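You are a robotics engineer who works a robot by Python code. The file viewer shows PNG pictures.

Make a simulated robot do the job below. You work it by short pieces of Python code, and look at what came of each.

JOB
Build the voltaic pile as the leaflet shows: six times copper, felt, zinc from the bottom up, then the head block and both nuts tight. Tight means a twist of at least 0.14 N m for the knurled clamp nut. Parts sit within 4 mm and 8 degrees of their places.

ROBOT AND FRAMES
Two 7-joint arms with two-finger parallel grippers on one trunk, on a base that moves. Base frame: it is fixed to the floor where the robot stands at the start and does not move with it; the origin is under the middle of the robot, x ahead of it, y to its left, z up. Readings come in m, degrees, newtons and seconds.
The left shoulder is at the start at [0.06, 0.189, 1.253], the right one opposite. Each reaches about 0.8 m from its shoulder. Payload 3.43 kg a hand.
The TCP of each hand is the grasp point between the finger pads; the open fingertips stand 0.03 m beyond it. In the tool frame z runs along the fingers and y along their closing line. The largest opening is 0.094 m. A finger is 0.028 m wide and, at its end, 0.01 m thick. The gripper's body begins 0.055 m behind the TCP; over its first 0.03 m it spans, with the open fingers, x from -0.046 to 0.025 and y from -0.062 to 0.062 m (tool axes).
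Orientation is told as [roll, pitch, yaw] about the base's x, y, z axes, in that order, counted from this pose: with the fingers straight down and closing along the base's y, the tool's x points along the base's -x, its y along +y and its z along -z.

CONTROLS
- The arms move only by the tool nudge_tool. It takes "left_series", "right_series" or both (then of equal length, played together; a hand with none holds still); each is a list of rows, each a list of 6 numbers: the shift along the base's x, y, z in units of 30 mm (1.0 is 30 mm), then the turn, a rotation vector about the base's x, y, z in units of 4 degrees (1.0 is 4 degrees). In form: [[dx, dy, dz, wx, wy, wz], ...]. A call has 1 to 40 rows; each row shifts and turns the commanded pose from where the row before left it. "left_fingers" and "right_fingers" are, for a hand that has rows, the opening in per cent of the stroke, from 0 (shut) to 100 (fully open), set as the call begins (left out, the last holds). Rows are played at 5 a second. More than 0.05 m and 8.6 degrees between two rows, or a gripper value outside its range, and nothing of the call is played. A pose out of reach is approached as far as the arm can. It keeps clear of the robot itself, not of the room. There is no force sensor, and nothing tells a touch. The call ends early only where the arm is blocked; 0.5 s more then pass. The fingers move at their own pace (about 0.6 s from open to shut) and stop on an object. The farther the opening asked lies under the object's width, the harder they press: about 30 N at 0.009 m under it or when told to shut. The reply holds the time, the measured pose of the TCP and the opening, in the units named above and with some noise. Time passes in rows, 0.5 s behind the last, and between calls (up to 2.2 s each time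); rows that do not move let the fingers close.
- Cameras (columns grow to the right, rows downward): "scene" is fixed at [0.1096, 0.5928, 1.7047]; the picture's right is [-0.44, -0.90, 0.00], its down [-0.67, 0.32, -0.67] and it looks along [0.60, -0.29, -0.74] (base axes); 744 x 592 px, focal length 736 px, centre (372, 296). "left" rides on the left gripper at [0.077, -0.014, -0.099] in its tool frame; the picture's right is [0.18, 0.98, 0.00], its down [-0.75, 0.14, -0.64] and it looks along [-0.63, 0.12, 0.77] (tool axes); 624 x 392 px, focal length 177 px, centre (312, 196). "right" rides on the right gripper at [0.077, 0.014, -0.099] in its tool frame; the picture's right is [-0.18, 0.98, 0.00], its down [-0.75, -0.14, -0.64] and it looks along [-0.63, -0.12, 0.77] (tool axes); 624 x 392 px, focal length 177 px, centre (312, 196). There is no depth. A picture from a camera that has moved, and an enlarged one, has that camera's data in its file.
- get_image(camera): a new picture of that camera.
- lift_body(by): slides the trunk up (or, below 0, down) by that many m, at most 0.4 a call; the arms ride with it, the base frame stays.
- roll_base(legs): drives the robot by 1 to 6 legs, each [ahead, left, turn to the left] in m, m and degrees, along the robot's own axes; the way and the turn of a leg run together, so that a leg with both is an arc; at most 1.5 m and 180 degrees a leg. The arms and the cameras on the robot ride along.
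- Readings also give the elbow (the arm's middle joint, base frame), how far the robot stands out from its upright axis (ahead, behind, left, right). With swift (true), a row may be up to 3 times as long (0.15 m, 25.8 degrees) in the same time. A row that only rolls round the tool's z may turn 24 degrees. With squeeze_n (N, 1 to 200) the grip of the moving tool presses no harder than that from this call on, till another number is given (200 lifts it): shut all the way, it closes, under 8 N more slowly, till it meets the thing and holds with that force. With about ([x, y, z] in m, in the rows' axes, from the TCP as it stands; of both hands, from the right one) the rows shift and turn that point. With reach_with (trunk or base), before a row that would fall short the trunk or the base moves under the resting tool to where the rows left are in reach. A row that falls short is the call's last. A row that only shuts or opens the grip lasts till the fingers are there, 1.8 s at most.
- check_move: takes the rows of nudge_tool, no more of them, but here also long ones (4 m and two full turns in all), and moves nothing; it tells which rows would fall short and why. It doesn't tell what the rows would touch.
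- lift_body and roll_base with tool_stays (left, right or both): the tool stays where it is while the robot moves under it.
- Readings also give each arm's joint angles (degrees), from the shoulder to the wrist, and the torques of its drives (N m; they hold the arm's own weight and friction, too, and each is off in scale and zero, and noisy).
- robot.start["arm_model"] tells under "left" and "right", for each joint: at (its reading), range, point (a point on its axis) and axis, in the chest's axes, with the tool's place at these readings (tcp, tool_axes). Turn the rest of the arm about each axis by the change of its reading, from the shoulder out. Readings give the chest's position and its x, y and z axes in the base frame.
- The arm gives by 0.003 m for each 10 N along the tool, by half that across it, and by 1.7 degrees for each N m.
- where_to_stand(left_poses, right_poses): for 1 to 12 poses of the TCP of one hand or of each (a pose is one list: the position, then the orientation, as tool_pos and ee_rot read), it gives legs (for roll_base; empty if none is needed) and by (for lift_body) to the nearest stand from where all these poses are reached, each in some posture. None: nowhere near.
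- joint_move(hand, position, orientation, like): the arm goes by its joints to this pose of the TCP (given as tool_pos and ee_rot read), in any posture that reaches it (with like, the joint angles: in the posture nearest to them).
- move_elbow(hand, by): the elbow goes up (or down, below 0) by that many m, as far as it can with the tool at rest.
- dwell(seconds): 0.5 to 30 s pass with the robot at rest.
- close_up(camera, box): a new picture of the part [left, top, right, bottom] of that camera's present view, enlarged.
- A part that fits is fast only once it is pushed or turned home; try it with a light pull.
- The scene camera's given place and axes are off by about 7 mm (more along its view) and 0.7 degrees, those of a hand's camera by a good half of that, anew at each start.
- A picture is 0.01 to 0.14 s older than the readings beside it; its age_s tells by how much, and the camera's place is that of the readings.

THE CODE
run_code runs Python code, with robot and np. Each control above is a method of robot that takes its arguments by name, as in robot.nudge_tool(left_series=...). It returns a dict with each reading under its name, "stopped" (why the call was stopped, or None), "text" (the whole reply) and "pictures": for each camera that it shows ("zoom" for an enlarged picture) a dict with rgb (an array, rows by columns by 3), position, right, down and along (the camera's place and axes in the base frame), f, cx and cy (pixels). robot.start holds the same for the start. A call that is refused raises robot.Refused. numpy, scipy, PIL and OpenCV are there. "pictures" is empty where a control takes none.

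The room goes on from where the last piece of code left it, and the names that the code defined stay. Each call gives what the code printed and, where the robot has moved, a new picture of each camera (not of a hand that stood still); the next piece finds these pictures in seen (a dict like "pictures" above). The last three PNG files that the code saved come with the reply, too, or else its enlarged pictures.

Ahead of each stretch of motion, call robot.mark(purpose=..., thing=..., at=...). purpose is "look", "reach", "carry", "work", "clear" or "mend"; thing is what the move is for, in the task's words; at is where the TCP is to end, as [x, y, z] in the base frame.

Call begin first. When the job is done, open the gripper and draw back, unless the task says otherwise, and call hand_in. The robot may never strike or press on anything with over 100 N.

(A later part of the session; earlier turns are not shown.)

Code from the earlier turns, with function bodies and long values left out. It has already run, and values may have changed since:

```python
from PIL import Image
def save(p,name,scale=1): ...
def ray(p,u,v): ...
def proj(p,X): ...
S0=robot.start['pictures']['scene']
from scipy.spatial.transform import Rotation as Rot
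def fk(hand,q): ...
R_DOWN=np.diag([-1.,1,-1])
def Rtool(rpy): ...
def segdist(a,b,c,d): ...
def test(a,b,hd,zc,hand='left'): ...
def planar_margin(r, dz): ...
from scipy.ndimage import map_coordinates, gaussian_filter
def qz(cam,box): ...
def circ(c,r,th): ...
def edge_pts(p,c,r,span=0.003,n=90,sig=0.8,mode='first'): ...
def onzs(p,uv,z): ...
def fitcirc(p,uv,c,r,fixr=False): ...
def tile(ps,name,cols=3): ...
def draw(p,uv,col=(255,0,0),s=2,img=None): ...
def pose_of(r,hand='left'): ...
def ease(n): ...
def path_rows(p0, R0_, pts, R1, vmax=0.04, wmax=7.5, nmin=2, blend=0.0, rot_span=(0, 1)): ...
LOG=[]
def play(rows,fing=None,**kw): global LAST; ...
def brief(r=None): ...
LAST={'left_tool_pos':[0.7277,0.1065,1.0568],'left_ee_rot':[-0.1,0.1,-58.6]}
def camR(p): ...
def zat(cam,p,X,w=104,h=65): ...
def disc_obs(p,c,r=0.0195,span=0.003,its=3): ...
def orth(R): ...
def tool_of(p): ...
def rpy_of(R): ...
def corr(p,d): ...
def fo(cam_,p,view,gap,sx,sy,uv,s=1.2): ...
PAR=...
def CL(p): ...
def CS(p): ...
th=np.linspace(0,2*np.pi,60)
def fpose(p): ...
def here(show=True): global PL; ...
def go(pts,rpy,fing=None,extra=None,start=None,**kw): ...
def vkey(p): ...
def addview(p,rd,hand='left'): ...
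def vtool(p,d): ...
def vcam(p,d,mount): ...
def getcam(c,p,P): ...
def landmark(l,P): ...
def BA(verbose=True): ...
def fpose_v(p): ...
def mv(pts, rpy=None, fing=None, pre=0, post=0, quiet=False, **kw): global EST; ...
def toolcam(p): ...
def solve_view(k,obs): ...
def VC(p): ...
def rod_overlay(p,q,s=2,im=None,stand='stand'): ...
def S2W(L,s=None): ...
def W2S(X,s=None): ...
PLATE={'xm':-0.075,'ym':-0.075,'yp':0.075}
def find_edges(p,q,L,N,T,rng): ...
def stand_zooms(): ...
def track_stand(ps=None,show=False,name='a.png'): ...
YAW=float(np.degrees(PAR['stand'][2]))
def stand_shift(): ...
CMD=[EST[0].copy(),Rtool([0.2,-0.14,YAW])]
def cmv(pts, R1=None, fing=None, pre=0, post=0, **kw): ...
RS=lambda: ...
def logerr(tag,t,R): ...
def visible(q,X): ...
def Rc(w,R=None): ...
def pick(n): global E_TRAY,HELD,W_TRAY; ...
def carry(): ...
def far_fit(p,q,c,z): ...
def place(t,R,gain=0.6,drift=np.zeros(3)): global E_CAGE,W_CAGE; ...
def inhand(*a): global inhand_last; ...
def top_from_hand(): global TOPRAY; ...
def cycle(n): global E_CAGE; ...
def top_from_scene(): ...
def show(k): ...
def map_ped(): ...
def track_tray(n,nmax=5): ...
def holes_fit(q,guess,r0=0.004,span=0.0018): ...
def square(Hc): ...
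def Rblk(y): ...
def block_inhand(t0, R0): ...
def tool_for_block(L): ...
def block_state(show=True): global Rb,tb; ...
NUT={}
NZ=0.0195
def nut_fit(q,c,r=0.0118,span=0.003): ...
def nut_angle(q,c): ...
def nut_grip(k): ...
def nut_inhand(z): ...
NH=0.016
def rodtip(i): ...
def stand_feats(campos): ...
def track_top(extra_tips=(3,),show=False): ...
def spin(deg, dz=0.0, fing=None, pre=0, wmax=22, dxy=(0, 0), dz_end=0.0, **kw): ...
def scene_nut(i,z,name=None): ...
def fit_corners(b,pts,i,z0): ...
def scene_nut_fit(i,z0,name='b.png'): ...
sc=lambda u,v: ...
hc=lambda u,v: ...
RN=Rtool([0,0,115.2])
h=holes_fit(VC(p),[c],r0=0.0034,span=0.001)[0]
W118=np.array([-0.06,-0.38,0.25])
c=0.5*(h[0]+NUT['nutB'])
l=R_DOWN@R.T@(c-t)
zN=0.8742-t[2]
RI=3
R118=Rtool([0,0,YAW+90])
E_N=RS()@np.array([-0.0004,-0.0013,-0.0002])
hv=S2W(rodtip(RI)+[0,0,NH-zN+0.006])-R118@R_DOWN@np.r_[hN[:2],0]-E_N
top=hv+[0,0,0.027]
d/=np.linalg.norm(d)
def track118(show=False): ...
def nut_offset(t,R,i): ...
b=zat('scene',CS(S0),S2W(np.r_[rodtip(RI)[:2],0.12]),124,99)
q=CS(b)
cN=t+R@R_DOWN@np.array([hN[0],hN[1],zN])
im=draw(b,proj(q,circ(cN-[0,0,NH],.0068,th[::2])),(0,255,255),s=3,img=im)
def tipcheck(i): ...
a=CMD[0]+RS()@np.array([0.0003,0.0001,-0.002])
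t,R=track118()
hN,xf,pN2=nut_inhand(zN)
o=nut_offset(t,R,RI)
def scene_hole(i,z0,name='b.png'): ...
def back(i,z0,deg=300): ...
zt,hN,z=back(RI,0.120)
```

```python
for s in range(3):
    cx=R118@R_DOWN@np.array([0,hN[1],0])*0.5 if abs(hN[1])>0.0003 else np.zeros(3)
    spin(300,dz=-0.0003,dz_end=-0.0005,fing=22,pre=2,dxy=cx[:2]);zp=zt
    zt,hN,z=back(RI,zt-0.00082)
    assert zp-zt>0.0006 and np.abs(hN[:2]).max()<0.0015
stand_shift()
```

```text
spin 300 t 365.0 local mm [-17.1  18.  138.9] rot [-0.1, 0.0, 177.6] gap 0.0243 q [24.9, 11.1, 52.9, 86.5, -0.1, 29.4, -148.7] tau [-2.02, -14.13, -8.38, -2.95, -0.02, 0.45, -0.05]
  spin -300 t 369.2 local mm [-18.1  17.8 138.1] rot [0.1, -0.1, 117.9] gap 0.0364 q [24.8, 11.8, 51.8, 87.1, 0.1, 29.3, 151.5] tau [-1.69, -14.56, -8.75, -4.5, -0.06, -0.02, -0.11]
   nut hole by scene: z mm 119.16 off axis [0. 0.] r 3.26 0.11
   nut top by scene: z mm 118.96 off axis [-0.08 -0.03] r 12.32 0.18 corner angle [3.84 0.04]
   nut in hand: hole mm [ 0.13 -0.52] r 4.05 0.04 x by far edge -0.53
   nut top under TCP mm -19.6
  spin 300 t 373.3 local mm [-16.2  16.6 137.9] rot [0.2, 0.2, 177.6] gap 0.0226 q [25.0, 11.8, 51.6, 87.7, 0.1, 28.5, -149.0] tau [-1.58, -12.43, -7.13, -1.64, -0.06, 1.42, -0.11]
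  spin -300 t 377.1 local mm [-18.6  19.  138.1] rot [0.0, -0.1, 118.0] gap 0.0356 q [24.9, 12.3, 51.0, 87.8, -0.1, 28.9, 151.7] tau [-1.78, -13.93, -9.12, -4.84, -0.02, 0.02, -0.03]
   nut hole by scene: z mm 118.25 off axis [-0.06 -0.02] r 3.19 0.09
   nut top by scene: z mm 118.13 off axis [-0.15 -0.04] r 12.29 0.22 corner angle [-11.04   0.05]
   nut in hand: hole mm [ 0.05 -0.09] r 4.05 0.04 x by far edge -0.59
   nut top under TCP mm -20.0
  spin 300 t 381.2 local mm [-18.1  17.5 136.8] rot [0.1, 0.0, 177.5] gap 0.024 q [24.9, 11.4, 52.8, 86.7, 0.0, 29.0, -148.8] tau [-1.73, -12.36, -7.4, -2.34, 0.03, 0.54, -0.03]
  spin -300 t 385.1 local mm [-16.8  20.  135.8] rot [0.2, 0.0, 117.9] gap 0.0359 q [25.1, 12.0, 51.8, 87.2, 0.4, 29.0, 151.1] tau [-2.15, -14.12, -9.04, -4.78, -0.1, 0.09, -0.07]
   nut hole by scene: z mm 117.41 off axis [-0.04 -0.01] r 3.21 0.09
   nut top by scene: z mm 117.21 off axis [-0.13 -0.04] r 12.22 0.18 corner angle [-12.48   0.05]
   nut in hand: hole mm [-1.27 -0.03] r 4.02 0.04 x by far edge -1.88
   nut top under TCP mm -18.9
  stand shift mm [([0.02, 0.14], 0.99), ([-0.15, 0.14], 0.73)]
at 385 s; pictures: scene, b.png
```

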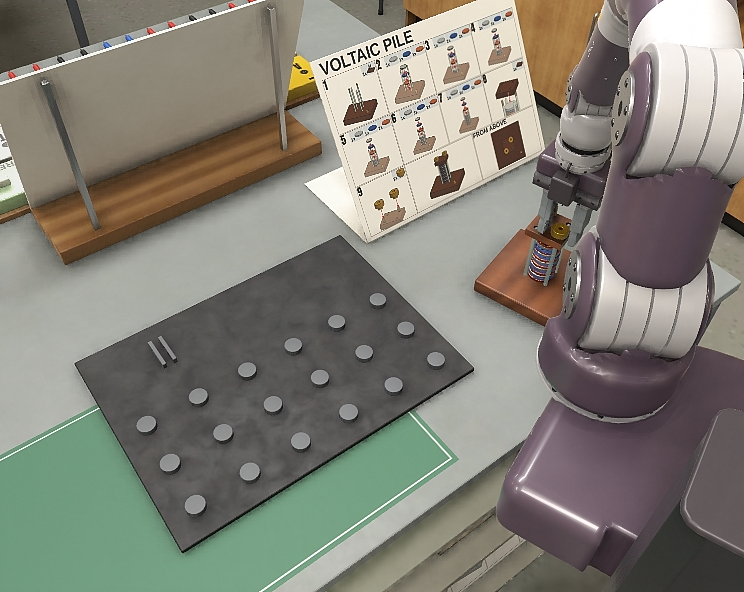

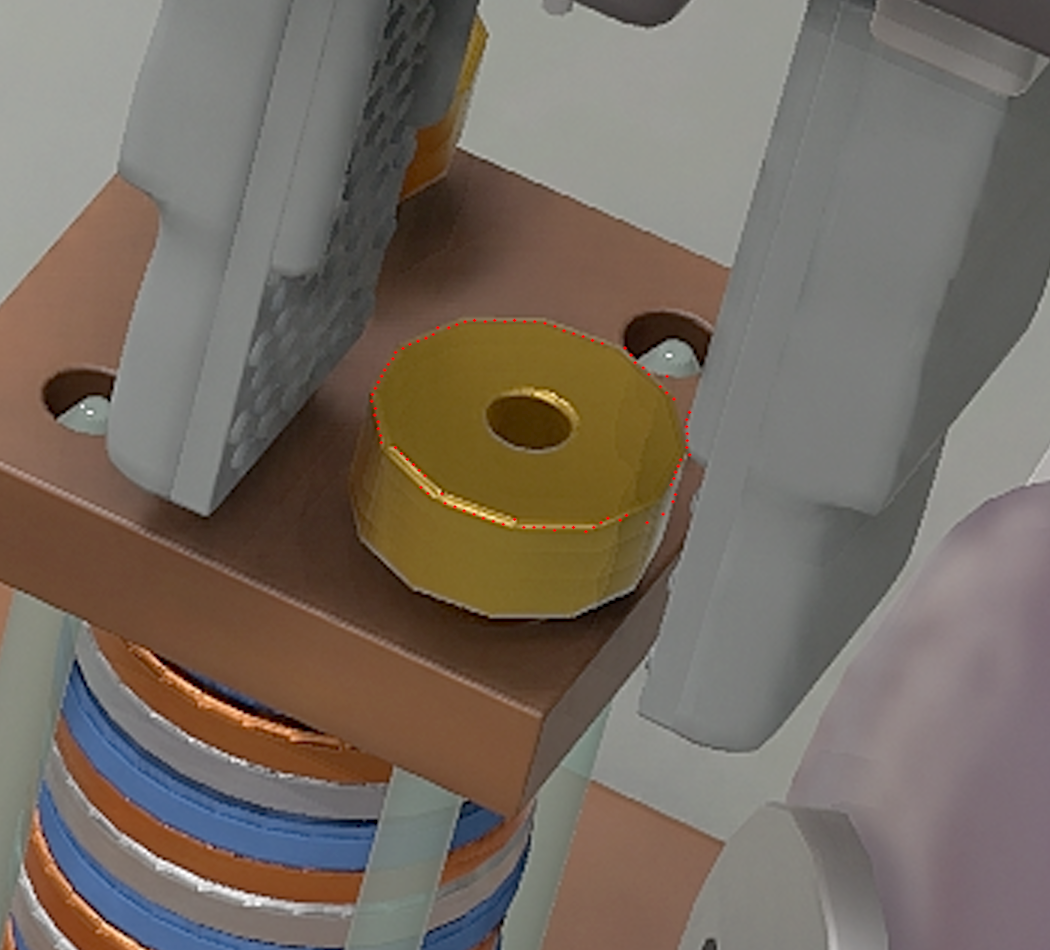

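```python
cmv([CMD[0]+RS()@np.array([-0.0001,-0.001,0])],nmin=1)
def corner_angle_hand(z):
    # the nut's twelve-fold angle in the hand, from the near top corners
    p=qz('left',[262,140,366,205]);q=toolcam(p);best=None
    im=gaussian_filter(p['rgb'].astype(float),(1,1,0));G=np.sqrt((np.gradient(im,axis=0)**2+np.gradient(im,axis=1)**2).sum(2))
    an=np.radians(np.r_[np.arange(-50,50.1,1.0),np.arange(130,230.1,1.0)]);dz=np.where(np.cos(an)>0,-0.0005,-0.0105)
    def score(a,x,y,dr):
        rr=(0.0121+dr)/np.cos((an-np.radians(a))%(np.pi/6)-np.pi/12)
        uv=proj(q,np.c_[x+rr*np.cos(an),y+rr*np.sin(an),z+dz]);return np.sqrt(map_coordinates(G,[uv[:,1]-.5,uv[:,0]-.5],order=1)).mean()
    c=[(score(a,x,0,dr),a,x,dr) for a in np.arange(0,30,2.) for x in np.arange(-.0018,.0019,.0002) for dr in np.arange(-.0004,.0005,.0002)]
    s,a,x,dr=max(c)
    from scipy.optimize import minimize
    m=minimize(lambda v:-score(v[0],v[1]*1e-4,v[2]*1e-4,v[3]*1e-4),[a,x*1e4,0,dr*1e4],method='Nelder-Mead',options=dict(initial_simplex=np.array([a,x*1e4,0,dr*1e4])+np.vstack([np.zeros(4),np.eye(4)])))
    return m.x[0]%30,p
TL=[]
def feel(dg,**kw):
    r=spin(dg,**kw);here(False);a,p=corner_angle_hand(z);TL.append((dg,r['left_joint torques'][6],a,p));print('   nut angle in the hand',round(a,1));stand_shift();return r['left_joint torques'][6],a
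here(False);a0,p0=corner_angle_hand(z);print('open',a0)
tq,a=feel(190,dz=-0.0002,dz_end=-0.0002,fing=0,pre=3,wmax=18)
tile([p0['rgb'],TL[-1][3]['rgb']],'a.png',2)
```

```text
open 21.602275487926967
  spin 190 t 389.2 local mm [-18.1  17.4 136.6] rot [0.0, 0.1, -72.3] gap 0.0237 q [24.9, 11.8, 52.4, 86.6, 0.0, 29.2, -38.7] tau [-2.05, -14.27, -8.55, -4.56, -0.03, -0.29, -0.09]
   nut angle in the hand 21.9
  stand shift mm [([-0.11, 0.33], 0.98), ([-0.32, 0.21], 0.73)]
at 389 s; pictures: scene, left, a.png
```

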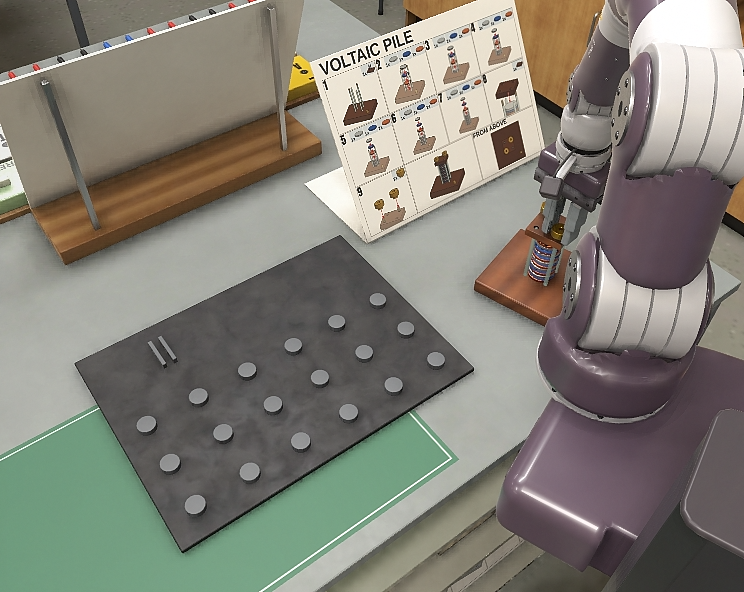

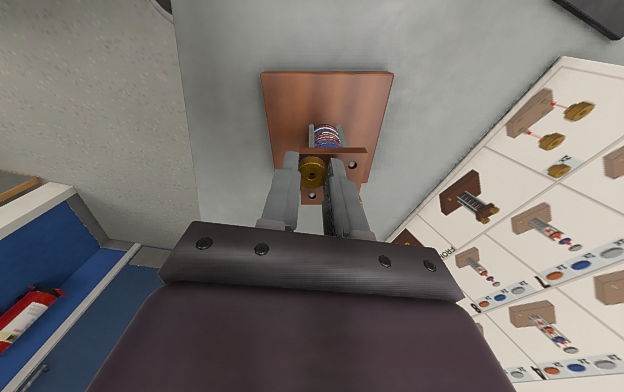

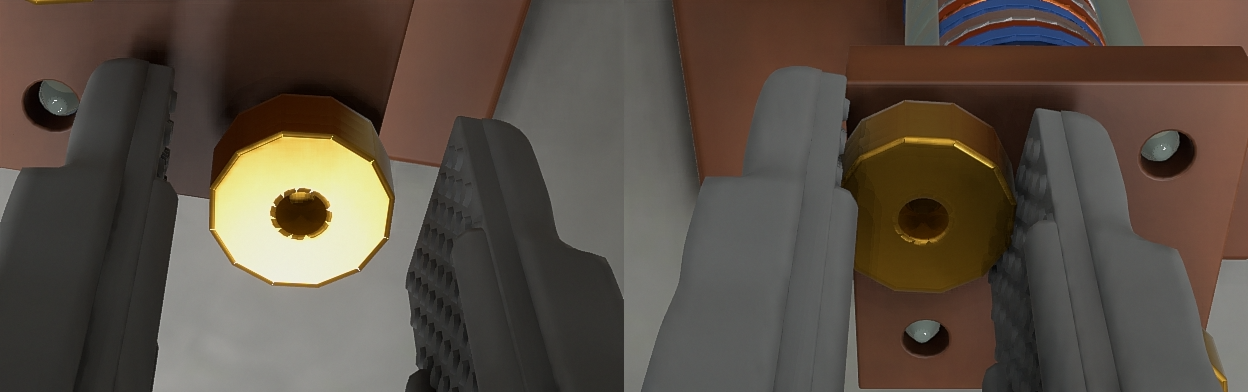

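```python
a_prev=a
for k in range(6):
    tq,a=feel(15)
    slip=(a-a_prev+15)%30-15
    if tq<-0.17 or abs(slip)>2.5: break
    a_prev=a
tile([x[3]['rgb'] for x in TL[-2:]],'a.png',2)
```

```text
spin 15 t 390.0 local mm [-18.2  17.5 136.6] rot [0.0, 0.2, -87.5] gap 0.0237 q [24.7, 12.0, 52.2, 86.7, -0.3, 29.2, -53.3] tau [-3.27, -13.07, -8.7, -4.62, 0.16, -0.21, -0.08]
   nut angle in the hand 21.9
  stand shift mm [([-0.12, 0.33], 0.98), ([-0.33, 0.21], 0.74)]
  spin 15 t 390.8 local mm [-18.2  17.5 136.5] rot [0.1, 0.2, -102.3] gap 0.0237 q [24.7, 12.1, 52.0, 86.8, -0.3, 29.1, -68.2] tau [-2.25, -13.58, -8.34, -4.36, -0.03, -0.22, -0.11]
   nut angle in the hand 21.9
  stand shift mm [([-0.12, 0.33], 0.98), ([-0.31, 0.18], 0.72)]
  spin 15 t 391.5 local mm [-18.4  17.2 136.4] rot [-0.1, 0.2, -117.2] gap 0.0236 q [24.7, 12.2, 51.8, 87.0, -0.4, 29.0, -83.0] tau [-2.13, -13.01, -8.81, -4.63, -0.14, -0.18, -0.14]
   nut angle in the hand 23.5
  stand shift mm [([-0.12, 0.33], 0.98), ([-0.34, 0.21], 0.72)]
  spin 15 t 392.2 local mm [-18.3  16.4 136.4] rot [-0.2, -0.2, -131.9] gap 0.0223 q [24.9, 12.4, 51.5, 87.2, 0.6, 29.1, -98.8] tau [-1.78, -15.18, -9.23, -4.78, -0.25, -0.22, -0.17]
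   nut angle in the hand 5.8
  stand shift mm [([-0.12, 0.33], 0.98), ([-0.32, 0.21], 0.73)]
at 392 s; pictures: scene, left, a.png
```

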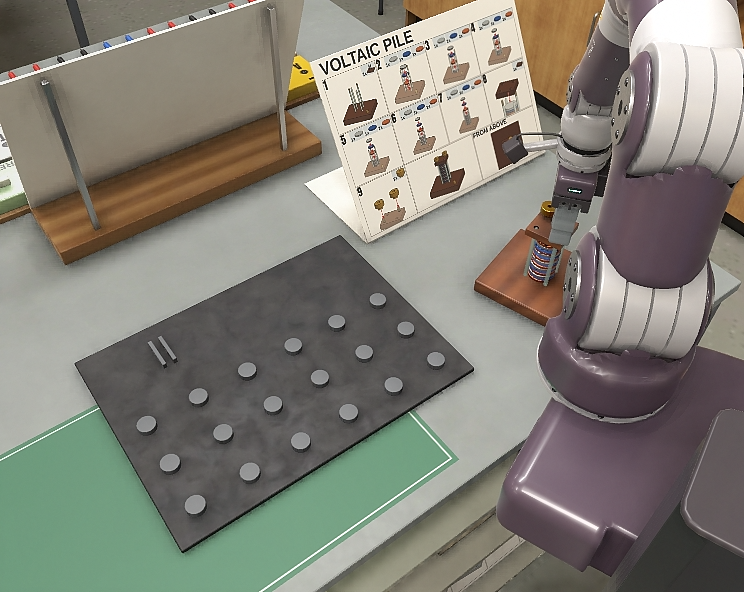

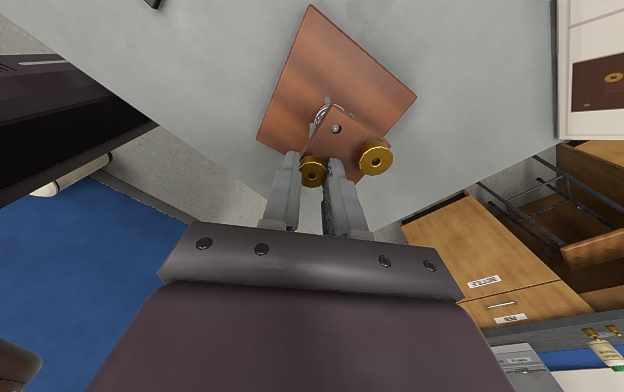

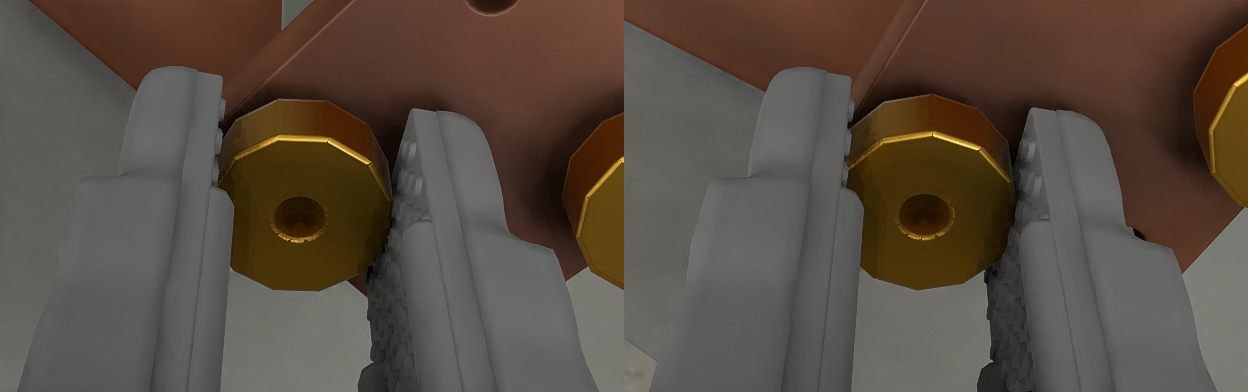

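```python
base7=np.mean([l['left_joint torques'][6] for l in LOG[10:100]]);print('idle reading',base7,np.std([l['left_joint torques'][6] for l in LOG[10:100]]))
for k in range(4):
    tq,a=feel(5)
    if tq<base7-0.3: break
```

```text
idle reading -0.05777777777777778 0.026657405799338715
  spin 5 t 392.9 local mm [-18.3  16.6 136.4] rot [0.0, -0.1, -136.9] gap 0.0222 q [24.9, 12.3, 51.6, 87.4, 0.3, 28.8, -103.5] tau [-0.68, -14.8, -9.19, -4.42, -0.5, -0.09, -0.17]
   nut angle in the hand 7.1
  stand shift mm [([-0.11, 0.33], 0.98), ([-0.33, 0.21], 0.72)]
  spin 5 t 393.6 local mm [-18.3  16.6 136.4] rot [-0.2, -0.1, -141.6] gap 0.0222 q [24.8, 12.4, 51.5, 87.3, 0.2, 28.9, -108.1] tau [-2.37, -14.5, -9.07, -4.86, -0.26, -0.1, -0.22]
   nut angle in the hand 7.1
  stand shift mm [([-0.12, 0.33], 0.98), ([-0.35, 0.23], 0.71)]
  spin 5 t 394.4 local mm [-18.2  16.6 136.4] rot [0.0, -0.2, -146.7] gap 0.0222 q [24.8, 12.4, 51.4, 87.4, 0.3, 28.9, -113.3] tau [-2.35, -14.34, -9.24, -5.23, -0.41, -0.02, -0.24]
   nut angle in the hand 7.8
  stand shift mm [([-0.11, 0.33], 0.98), ([-0.31, 0.17], 0.73)]
  spin 5 t 395.3 local mm [-18.2  16.7 136.3] rot [0.0, 0.0, -151.7] gap 0.0222 q [24.8, 12.3, 51.4, 87.5, 0.0, 28.7, -118.0] tau [-2.09, -14.91, -9.1, -4.88, -0.12, -0.32, -0.29]
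   nut angle in the hand 8.3
  stand shift mm [([-0.11, 0.32], 0.98), ([-0.32, 0.21], 0.74)]
at 395 s; pictures: scene, left, 1177_zoom.png, 1180_zoom.png, 1181_zoom.png
```

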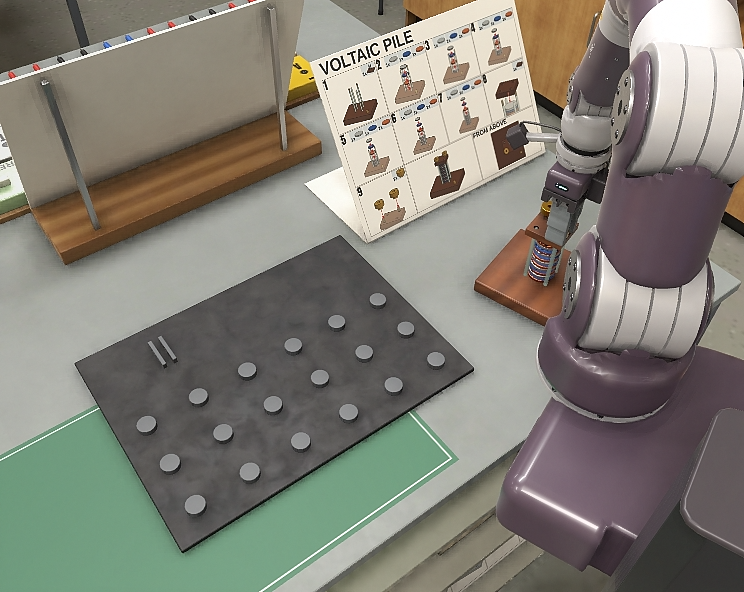

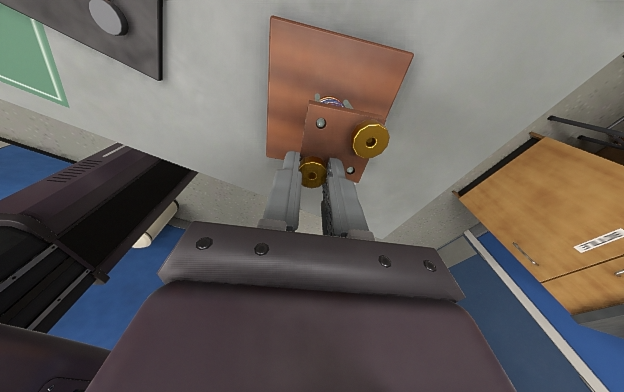

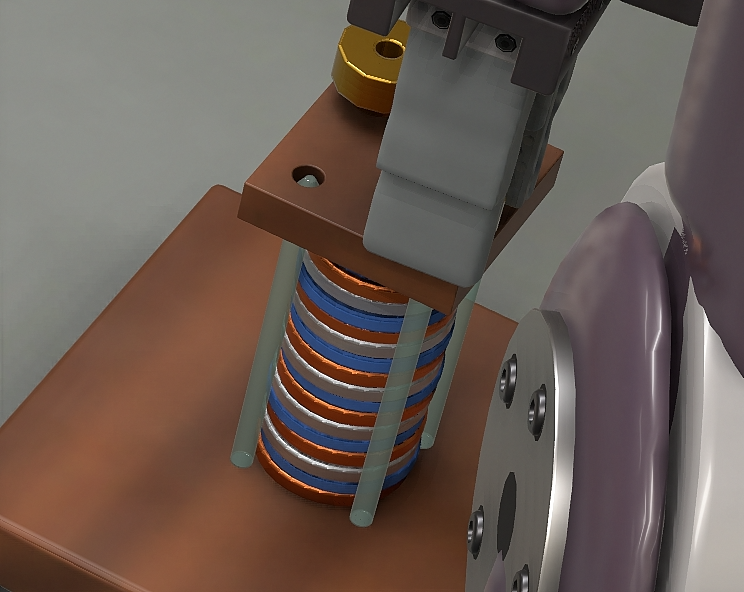

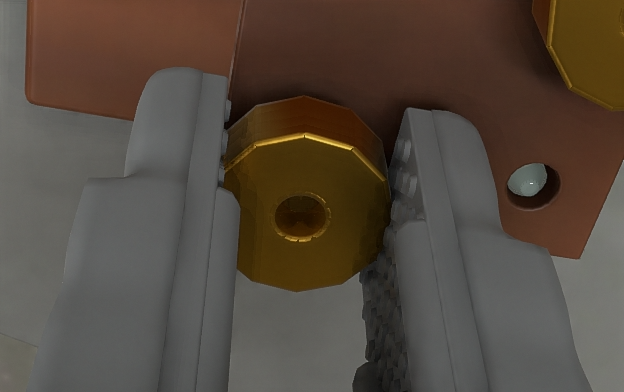

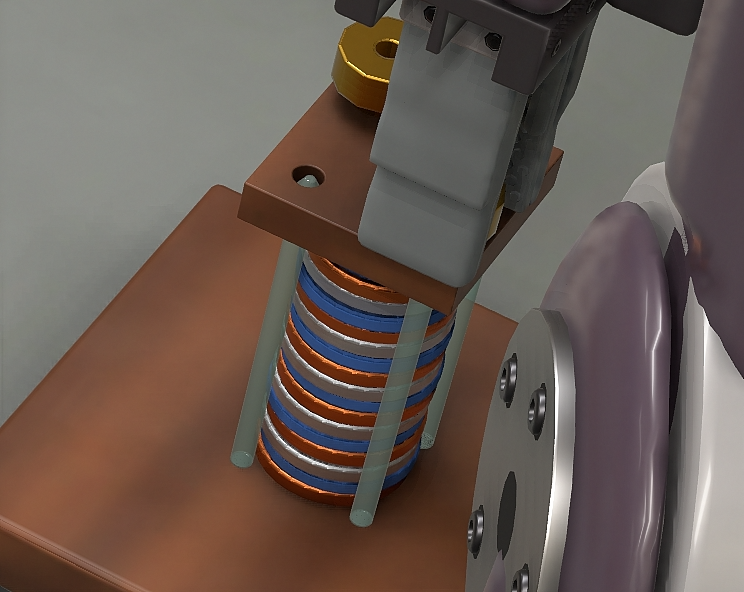

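```python
tq,a=feel(5)
robot.mark(purpose='clear',thing='second nut',at=S2W(np.r_[rodtip(3)[:2],0.158]).tolist())
cmv([],fing=38,pre=1)
print('after release',LAST['left_joint torques'][6],LAST['left_finger_gap'],LAST['left_joint angles'])
here(False);addview(PL,LAST);a2,p=corner_angle_hand(z);print('nut 2 angle in the hand, open',a2);YAW2=rpy_of(fpose_v(PL)[1])[2];print(YAW2)
# the first nut, seen from here
X=S2W(np.r_[rodtip(1)[:2],0.1168]);p1=zat('left',VC(PL),X);c,r,e,uv=nut_fit(VC(p1),X);print(np.round((c-X)*1000,2),r,e,nut_angle(VC(p1),c))
tile([p['rgb'],draw(p1,uv,s=1)],'a.png',2)
```

```text
spin 5 t 395.9 local mm [-18.   16.8 136.4] rot [-0.1, -0.2, -156.2] gap 0.0227 q [24.8, 12.5, 51.3, 87.5, 0.1, 28.9, -122.5] tau [-2.52, -14.45, -9.16, -5.13, -0.35, -0.12, -0.38]
   nut angle in the hand 11.4
  stand shift mm [([-0.11, 0.32], 0.98), ([-0.33, 0.18], 0.72)]
after release -0.08 0.0356 [24.8, 12.5, 51.2, 87.4, 0.1, 29.0, -123.5]
nut 2 angle in the hand, open 12.753906965473496
-157.18793007718088
[-0.69 -1.05  0.  ] 0.012053596484874848 0.16262904987429053 (np.float64(-2.7861432745409513), np.float64(0.07522796312733906))
at 396 s; pictures: scene, left, a.png
```

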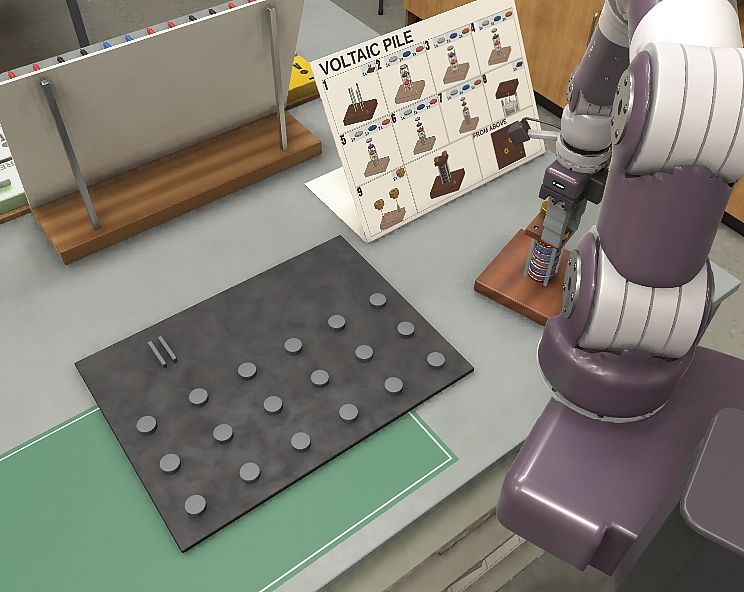

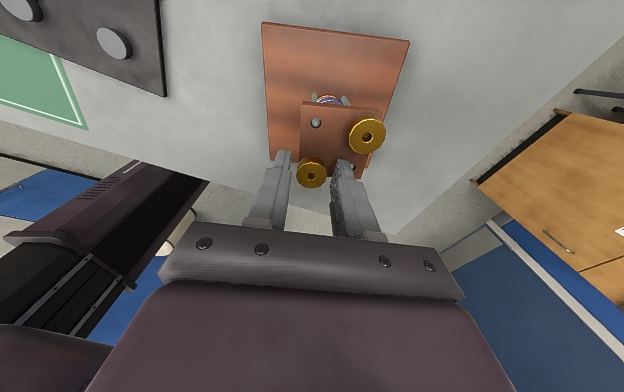

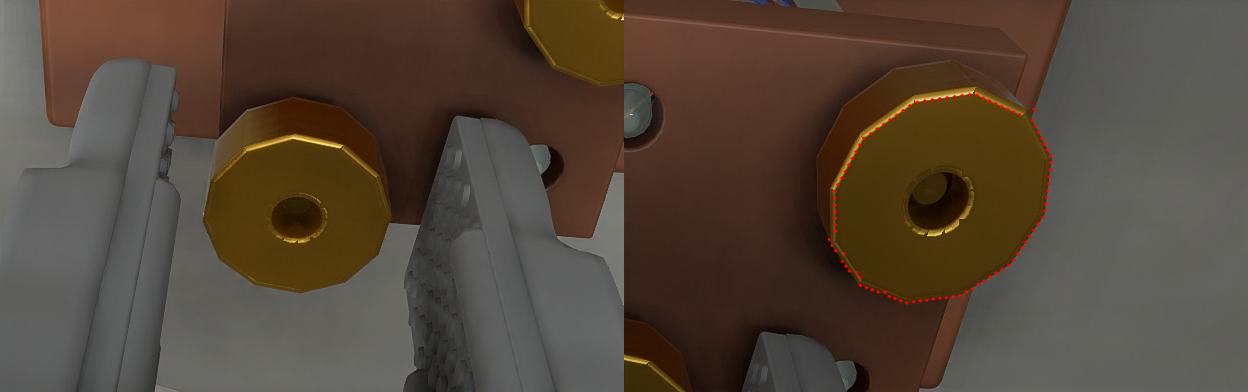

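```python
RI=1
tgt=CMD[0]+S2W(rodtip(1))-S2W(rodtip(3))+RS()@np.array([0.0003,0.0005,-0.0003])
robot.mark(purpose='reach',thing='first nut',at=S2W(np.r_[rodtip(1)[:2],0.136]).tolist())
R1=Rot.from_euler('z',58,degrees=True).as_matrix()@CMD[1]
cmv([CMD[0]+[0,0,0.028],tgt+[0,0,0.028],tgt],R1,blend=[(0.012,0.02),(0.02,0.012)],vmax=0.02,wmax=8.4,rot_span=(0.05,0.9))
here(False);addview(PL,LAST);t,R=fpose_v(PL);z=0.1168-W2S(t)[2];print(np.round(W2S(t)*1000,1),rpy_of(R),LAST['left_joint angles'])
hN,xf,p=nut_inhand(z);a,p0=corner_angle_hand(z);print('angle',a);save(p0,'a.png')
```

```text
[ 18.2 -16.3 137.1] [ -0.2141  -0.0968 -99.2098] [27.1, 21.4, 45.7, 78.3, 0.2, 34.6, -67.9]
   nut in hand: hole mm [ 1.1  -0.62] r 3.33 0.03 x by far edge 1.22
angle 5.800763531789034
at 399 s; pictures: scene, left, a.png
```

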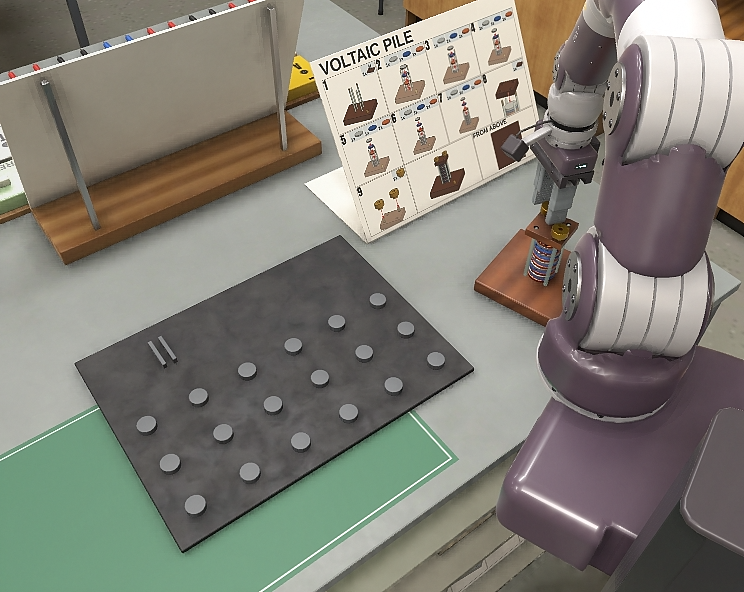

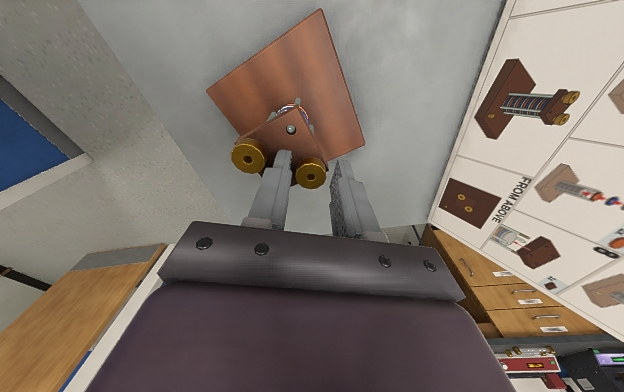

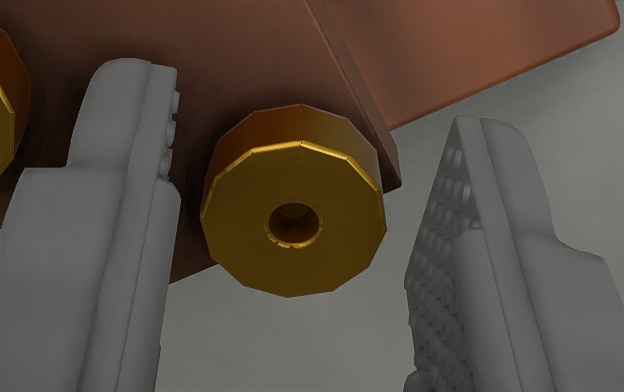

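```python
cmv([CMD[0]+R@R_DOWN@np.array([0.0006,-0.0005,-0.0007])],nmin=1);z+=0.0007
robot.mark(purpose='work',thing='first nut',at=S2W(np.r_[rodtip(1)[:2],0.136]).tolist())
n0=len(TL);tq,a=feel(8,fing=0,pre=3);hist=[tq]
for k in range(9):
    tq,a=feel(5);hist.append(tq)
    if np.mean(hist[-2:])<base7-0.245 or tq<base7-0.31: break
print(hist)
tile([x[3]['rgb'] for x in (TL[n0],TL[-1])],'a.png',2)
```

```text
spin 8 t 401.3 local mm [ 17.3 -16.1 136.6] rot [-0.2, -0.2, -106.7] gap 0.0235 q [27.0, 21.4, 45.8, 78.5, 0.2, 34.2, -75.3] tau [-2.28, -15.41, -8.47, -3.6, -0.26, 0.66, -0.23]
   nut angle in the hand 5.7
  stand shift mm [([-0.09, 0.13], 0.98), ([-0.14, 0.1], 0.72)]
  spin 5 t 402.0 local mm [ 17.3 -16.1 136.5] rot [-0.1, 0.0, -111.7] gap 0.0235 q [27.0, 21.5, 45.7, 78.5, 0.1, 34.2, -80.3] tau [-2.09, -16.29, -8.02, -3.09, -0.12, 0.47, -0.27]
   nut angle in the hand 5.7
  stand shift mm [([-0.09, 0.13], 0.98), ([-0.13, 0.09], 0.73)]
  spin 5 t 402.7 local mm [ 18.5 -16.3 135. ] rot [0.0, 0.0, -116.8] gap 0.0239 q [27.0, 21.4, 45.7, 78.6, 0.2, 34.1, -85.2] tau [-2.01, -15.8, -8.23, -3.49, -0.22, 0.69, -0.27]
   nut angle in the hand 9.6
  stand shift mm [([-0.09, 0.13], 0.98), ([-0.12, 0.09], 0.73)]
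  spin 5 t 403.3 local mm [ 16.6 -16.6 135.7] rot [-0.2, 0.0, -121.8] gap 0.024 q [26.9, 21.8, 45.6, 78.3, 0.0, 34.3, -90.2] tau [-3.15, -14.34, -8.37, -4.27, -0.09, 0.14, -0.18]
   nut angle in the hand 14.5
  stand shift mm [([-0.09, 0.13], 0.98), ([-0.12, 0.08], 0.73)]
  spin 5 t 404.1 local mm [ 16.6 -16.7 135.5] rot [-0.2, 0.0, -127.2] gap 0.0239 q [26.8, 21.6, 45.6, 78.6, 0.0, 34.2, -95.5] tau [-2.16, -15.94, -7.94, -3.32, -0.16, 0.49, -0.16]
   nut angle in the hand 20.2
  stand shift mm [([-0.09, 0.13], 0.98), ([-0.12, 0.07], 0.71)]
  spin 5 t 404.7 local mm [ 16.2 -16.9 135.5] rot [-0.3, 0.0, -131.9] gap 0.0238 q [26.8, 21.9, 45.4, 78.4, -0.1, 34.5, -100.1] tau [-2.46, -16.03, -9.55, -4.87, -0.15, 0.08, -0.06]
   nut angle in the hand 24.8
  stand shift mm [([-0.09, 0.13], 0.98), ([-0.15, 0.09], 0.72)]
  spin 5 t 405.3 local mm [ 16.2 -16.8 135.5] rot [-0.4, 0.0, -137.1] gap 0.0233 q [26.8, 21.9, 45.4, 78.4, -0.1, 34.5, -105.3] tau [-1.52, -16.25, -9.31, -4.96, -0.05, 0.07, -0.03]
   nut angle in the hand 29.7
  stand shift mm [([-0.09, 0.13], 0.98), ([-0.19, 0.05], 0.72)]
  spin 5 t 406.0 local mm [ 16.  -16.6 135.5] rot [-0.1, 0.1, -142.2] gap 0.0223 q [26.8, 21.5, 45.6, 78.8, -0.1, 33.9, -110.3] tau [-1.77, -15.52, -8.79, -3.9, -0.12, 0.69, -0.14]
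   nut angle in the hand 5.4
  stand shift mm [([-0.09, 0.12], 0.98), ([-0.15, 0.1], 0.72)]
  spin 5 t 406.6 local mm [ 16.  -16.6 135.4] rot [0.1, 0.1, -146.1] gap 0.0223 q [26.8, 21.6, 45.5, 78.8, 0.0, 33.8, -114.4] tau [-2.25, -15.01, -7.61, -3.01, -0.31, 0.43, -0.39]
   nut angle in the hand 8.9
  stand shift mm [([-0.1, 0.12], 0.98), ([-0.33, 0.22], 0.66)]
[-0.23, -0.27, -0.27, -0.18, -0.16, -0.06, -0.03, -0.14, -0.39]
at 407 s; pictures: scene, left, a.png
```

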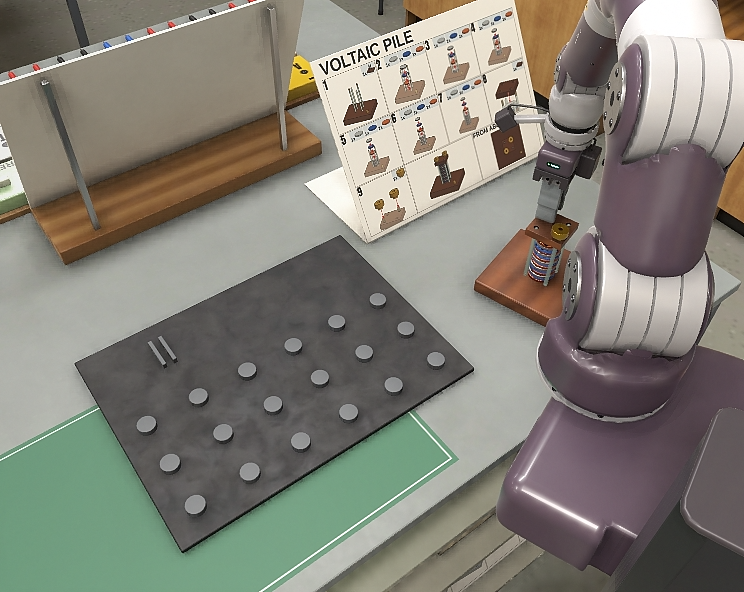

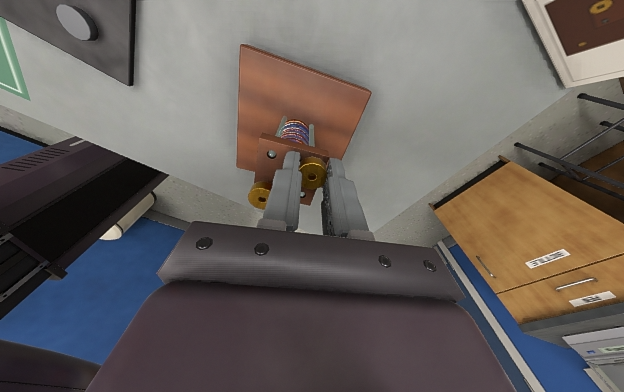

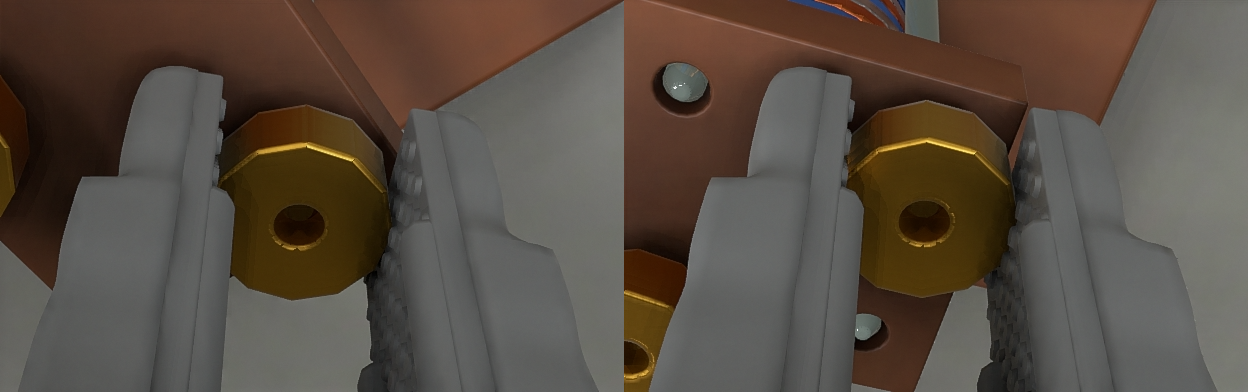

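```python
tq,a=feel(4)
print(LAST['left_ee_rot'],'nut world angle',(a+LAST['left_ee_rot'][2])%30)
```

```text
spin 4 t 407.2 local mm [ 15.3 -16.3 135.6] rot [0.0, 0.1, -150.3] gap 0.0229 q [26.8, 21.5, 45.6, 79.0, 0.0, 33.7, -118.6] tau [-2.01, -16.55, -8.14, -3.21, -0.32, 0.46, -0.37]
   nut angle in the hand 13.2
  stand shift mm [([-0.1, 0.13], 0.98), ([-0.25, 0.1], 0.7)]
[0.0, 0.1, -150.3] nut world angle 12.930835069155734
at 407 s; pictures: scene, left, 1237_zoom.png, 1238_zoom.png
```

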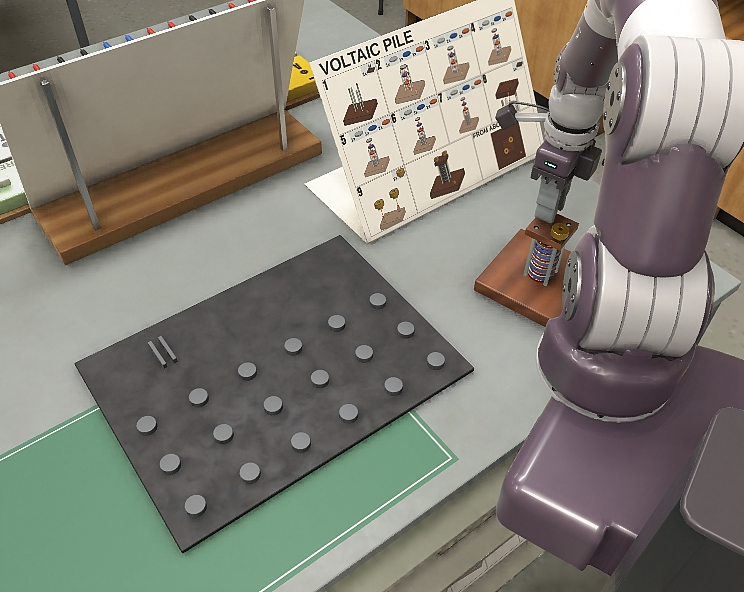

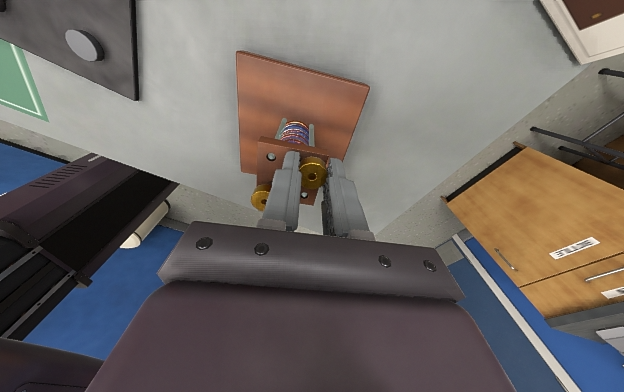

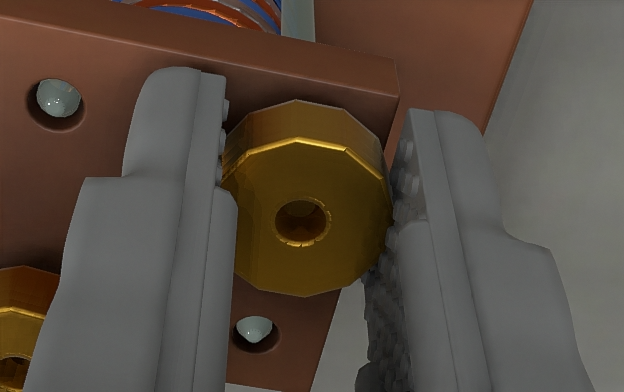

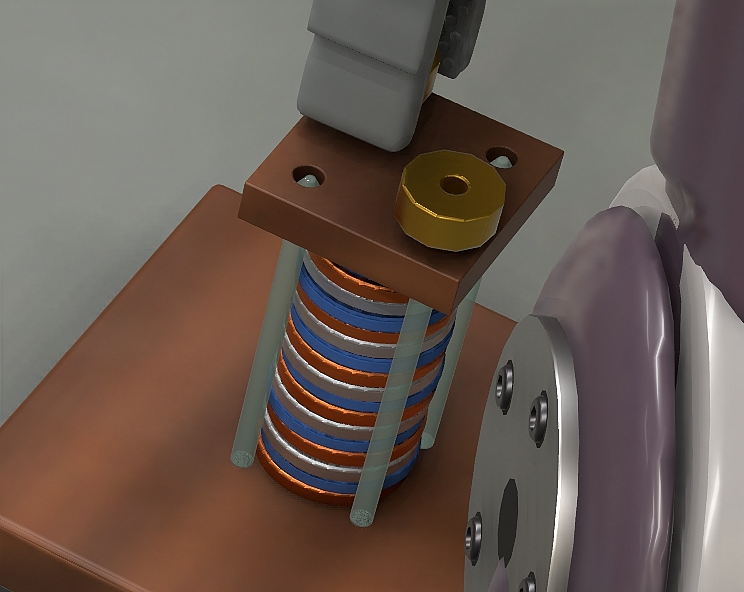

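```python
END=np.array([0.66,0.13,1.10])
robot.mark(purpose='clear',thing='voltaic pile',at=END.tolist())
cmv([],fing=55,pre=1)
assert LAST['left_finger_gap']>0.045
cmv([CMD[0]+[0,0,0.075],END],blend=[(0.04,0.06)],vmax=0.035,fing=100,pre=0)
brief();stand_shift()
b=zat('scene',CS(S0),S2W([0,0,0.062]),124,99);save(b,'a.png',2)
for i in(1,3):
    X=S2W(np.r_[rodtip(i)[:2],0.1168]);q=CS(b);c,r,e,uv=nut_fit(q,X,r=0.012,span=0.002);o,d=ray(q,*proj(q,c));s=((X[:2]-o[:2])@d[:2])/(d[:2]@d[:2])
    print('nut on rod',i,'top mm',np.round(W2S(o+d*s)*1000,2),'corner angle',np.round(nut_angle(q,o+d*s)[0]%30,1))
```

```text
t 410.3 pos [0.6583, 0.1289, 1.0991] rot [0.0, -0.1, -151.2] gap 0.0937 q [43.4, -5.7, 44.8, 108.7, 0.2, 32.2, -136.4] tau [-2.06, -9.49, -7.95, -4.85, -0.16, -0.05, -0.04] chest z 1.2559  
  stand shift mm [([-0.11, 0.14], 0.98), ([-0.33, 0.17], 0.71)]
nut on rod 1 top mm [ 17.28 -17.46 116.71] corner angle 13.4
nut on rod 3 top mm [-17.56  17.37 116.58] corner angle 7.0
at 410 s; pictures: scene, left, a.png
```

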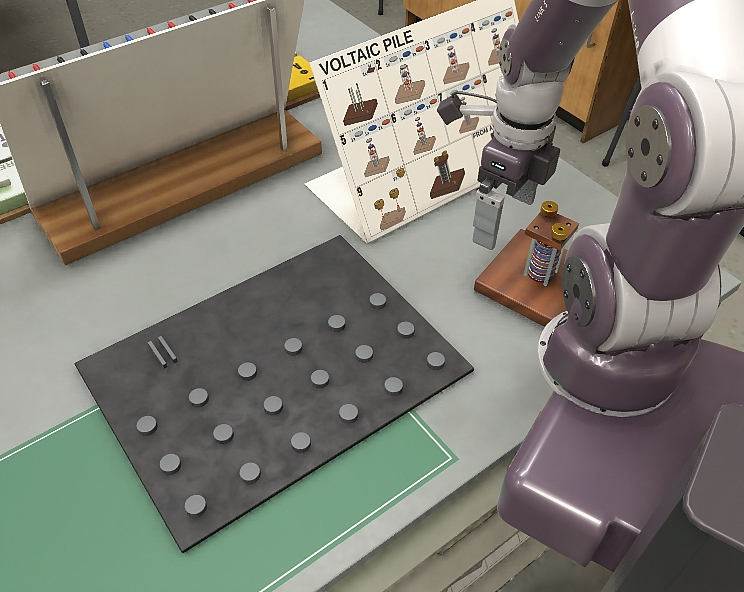

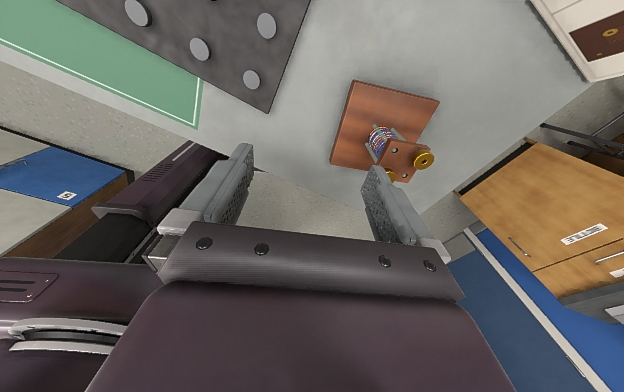

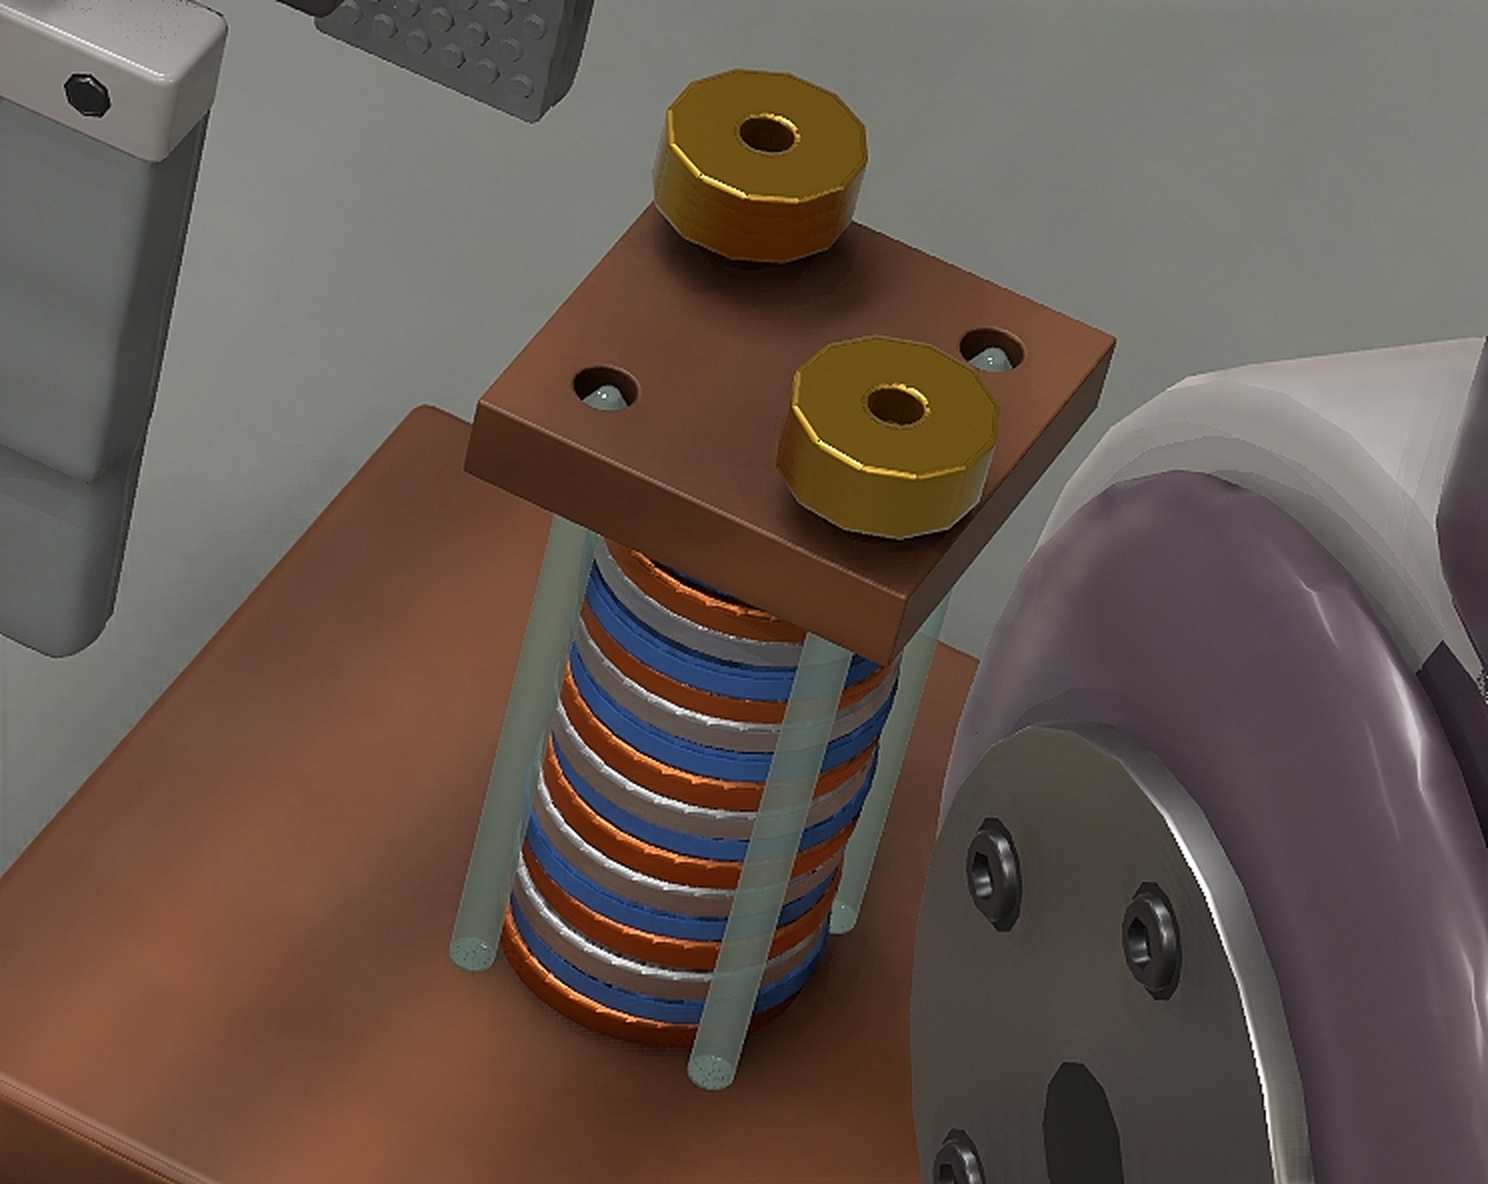

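Request:
hand_in()

```text
Handed in.
```

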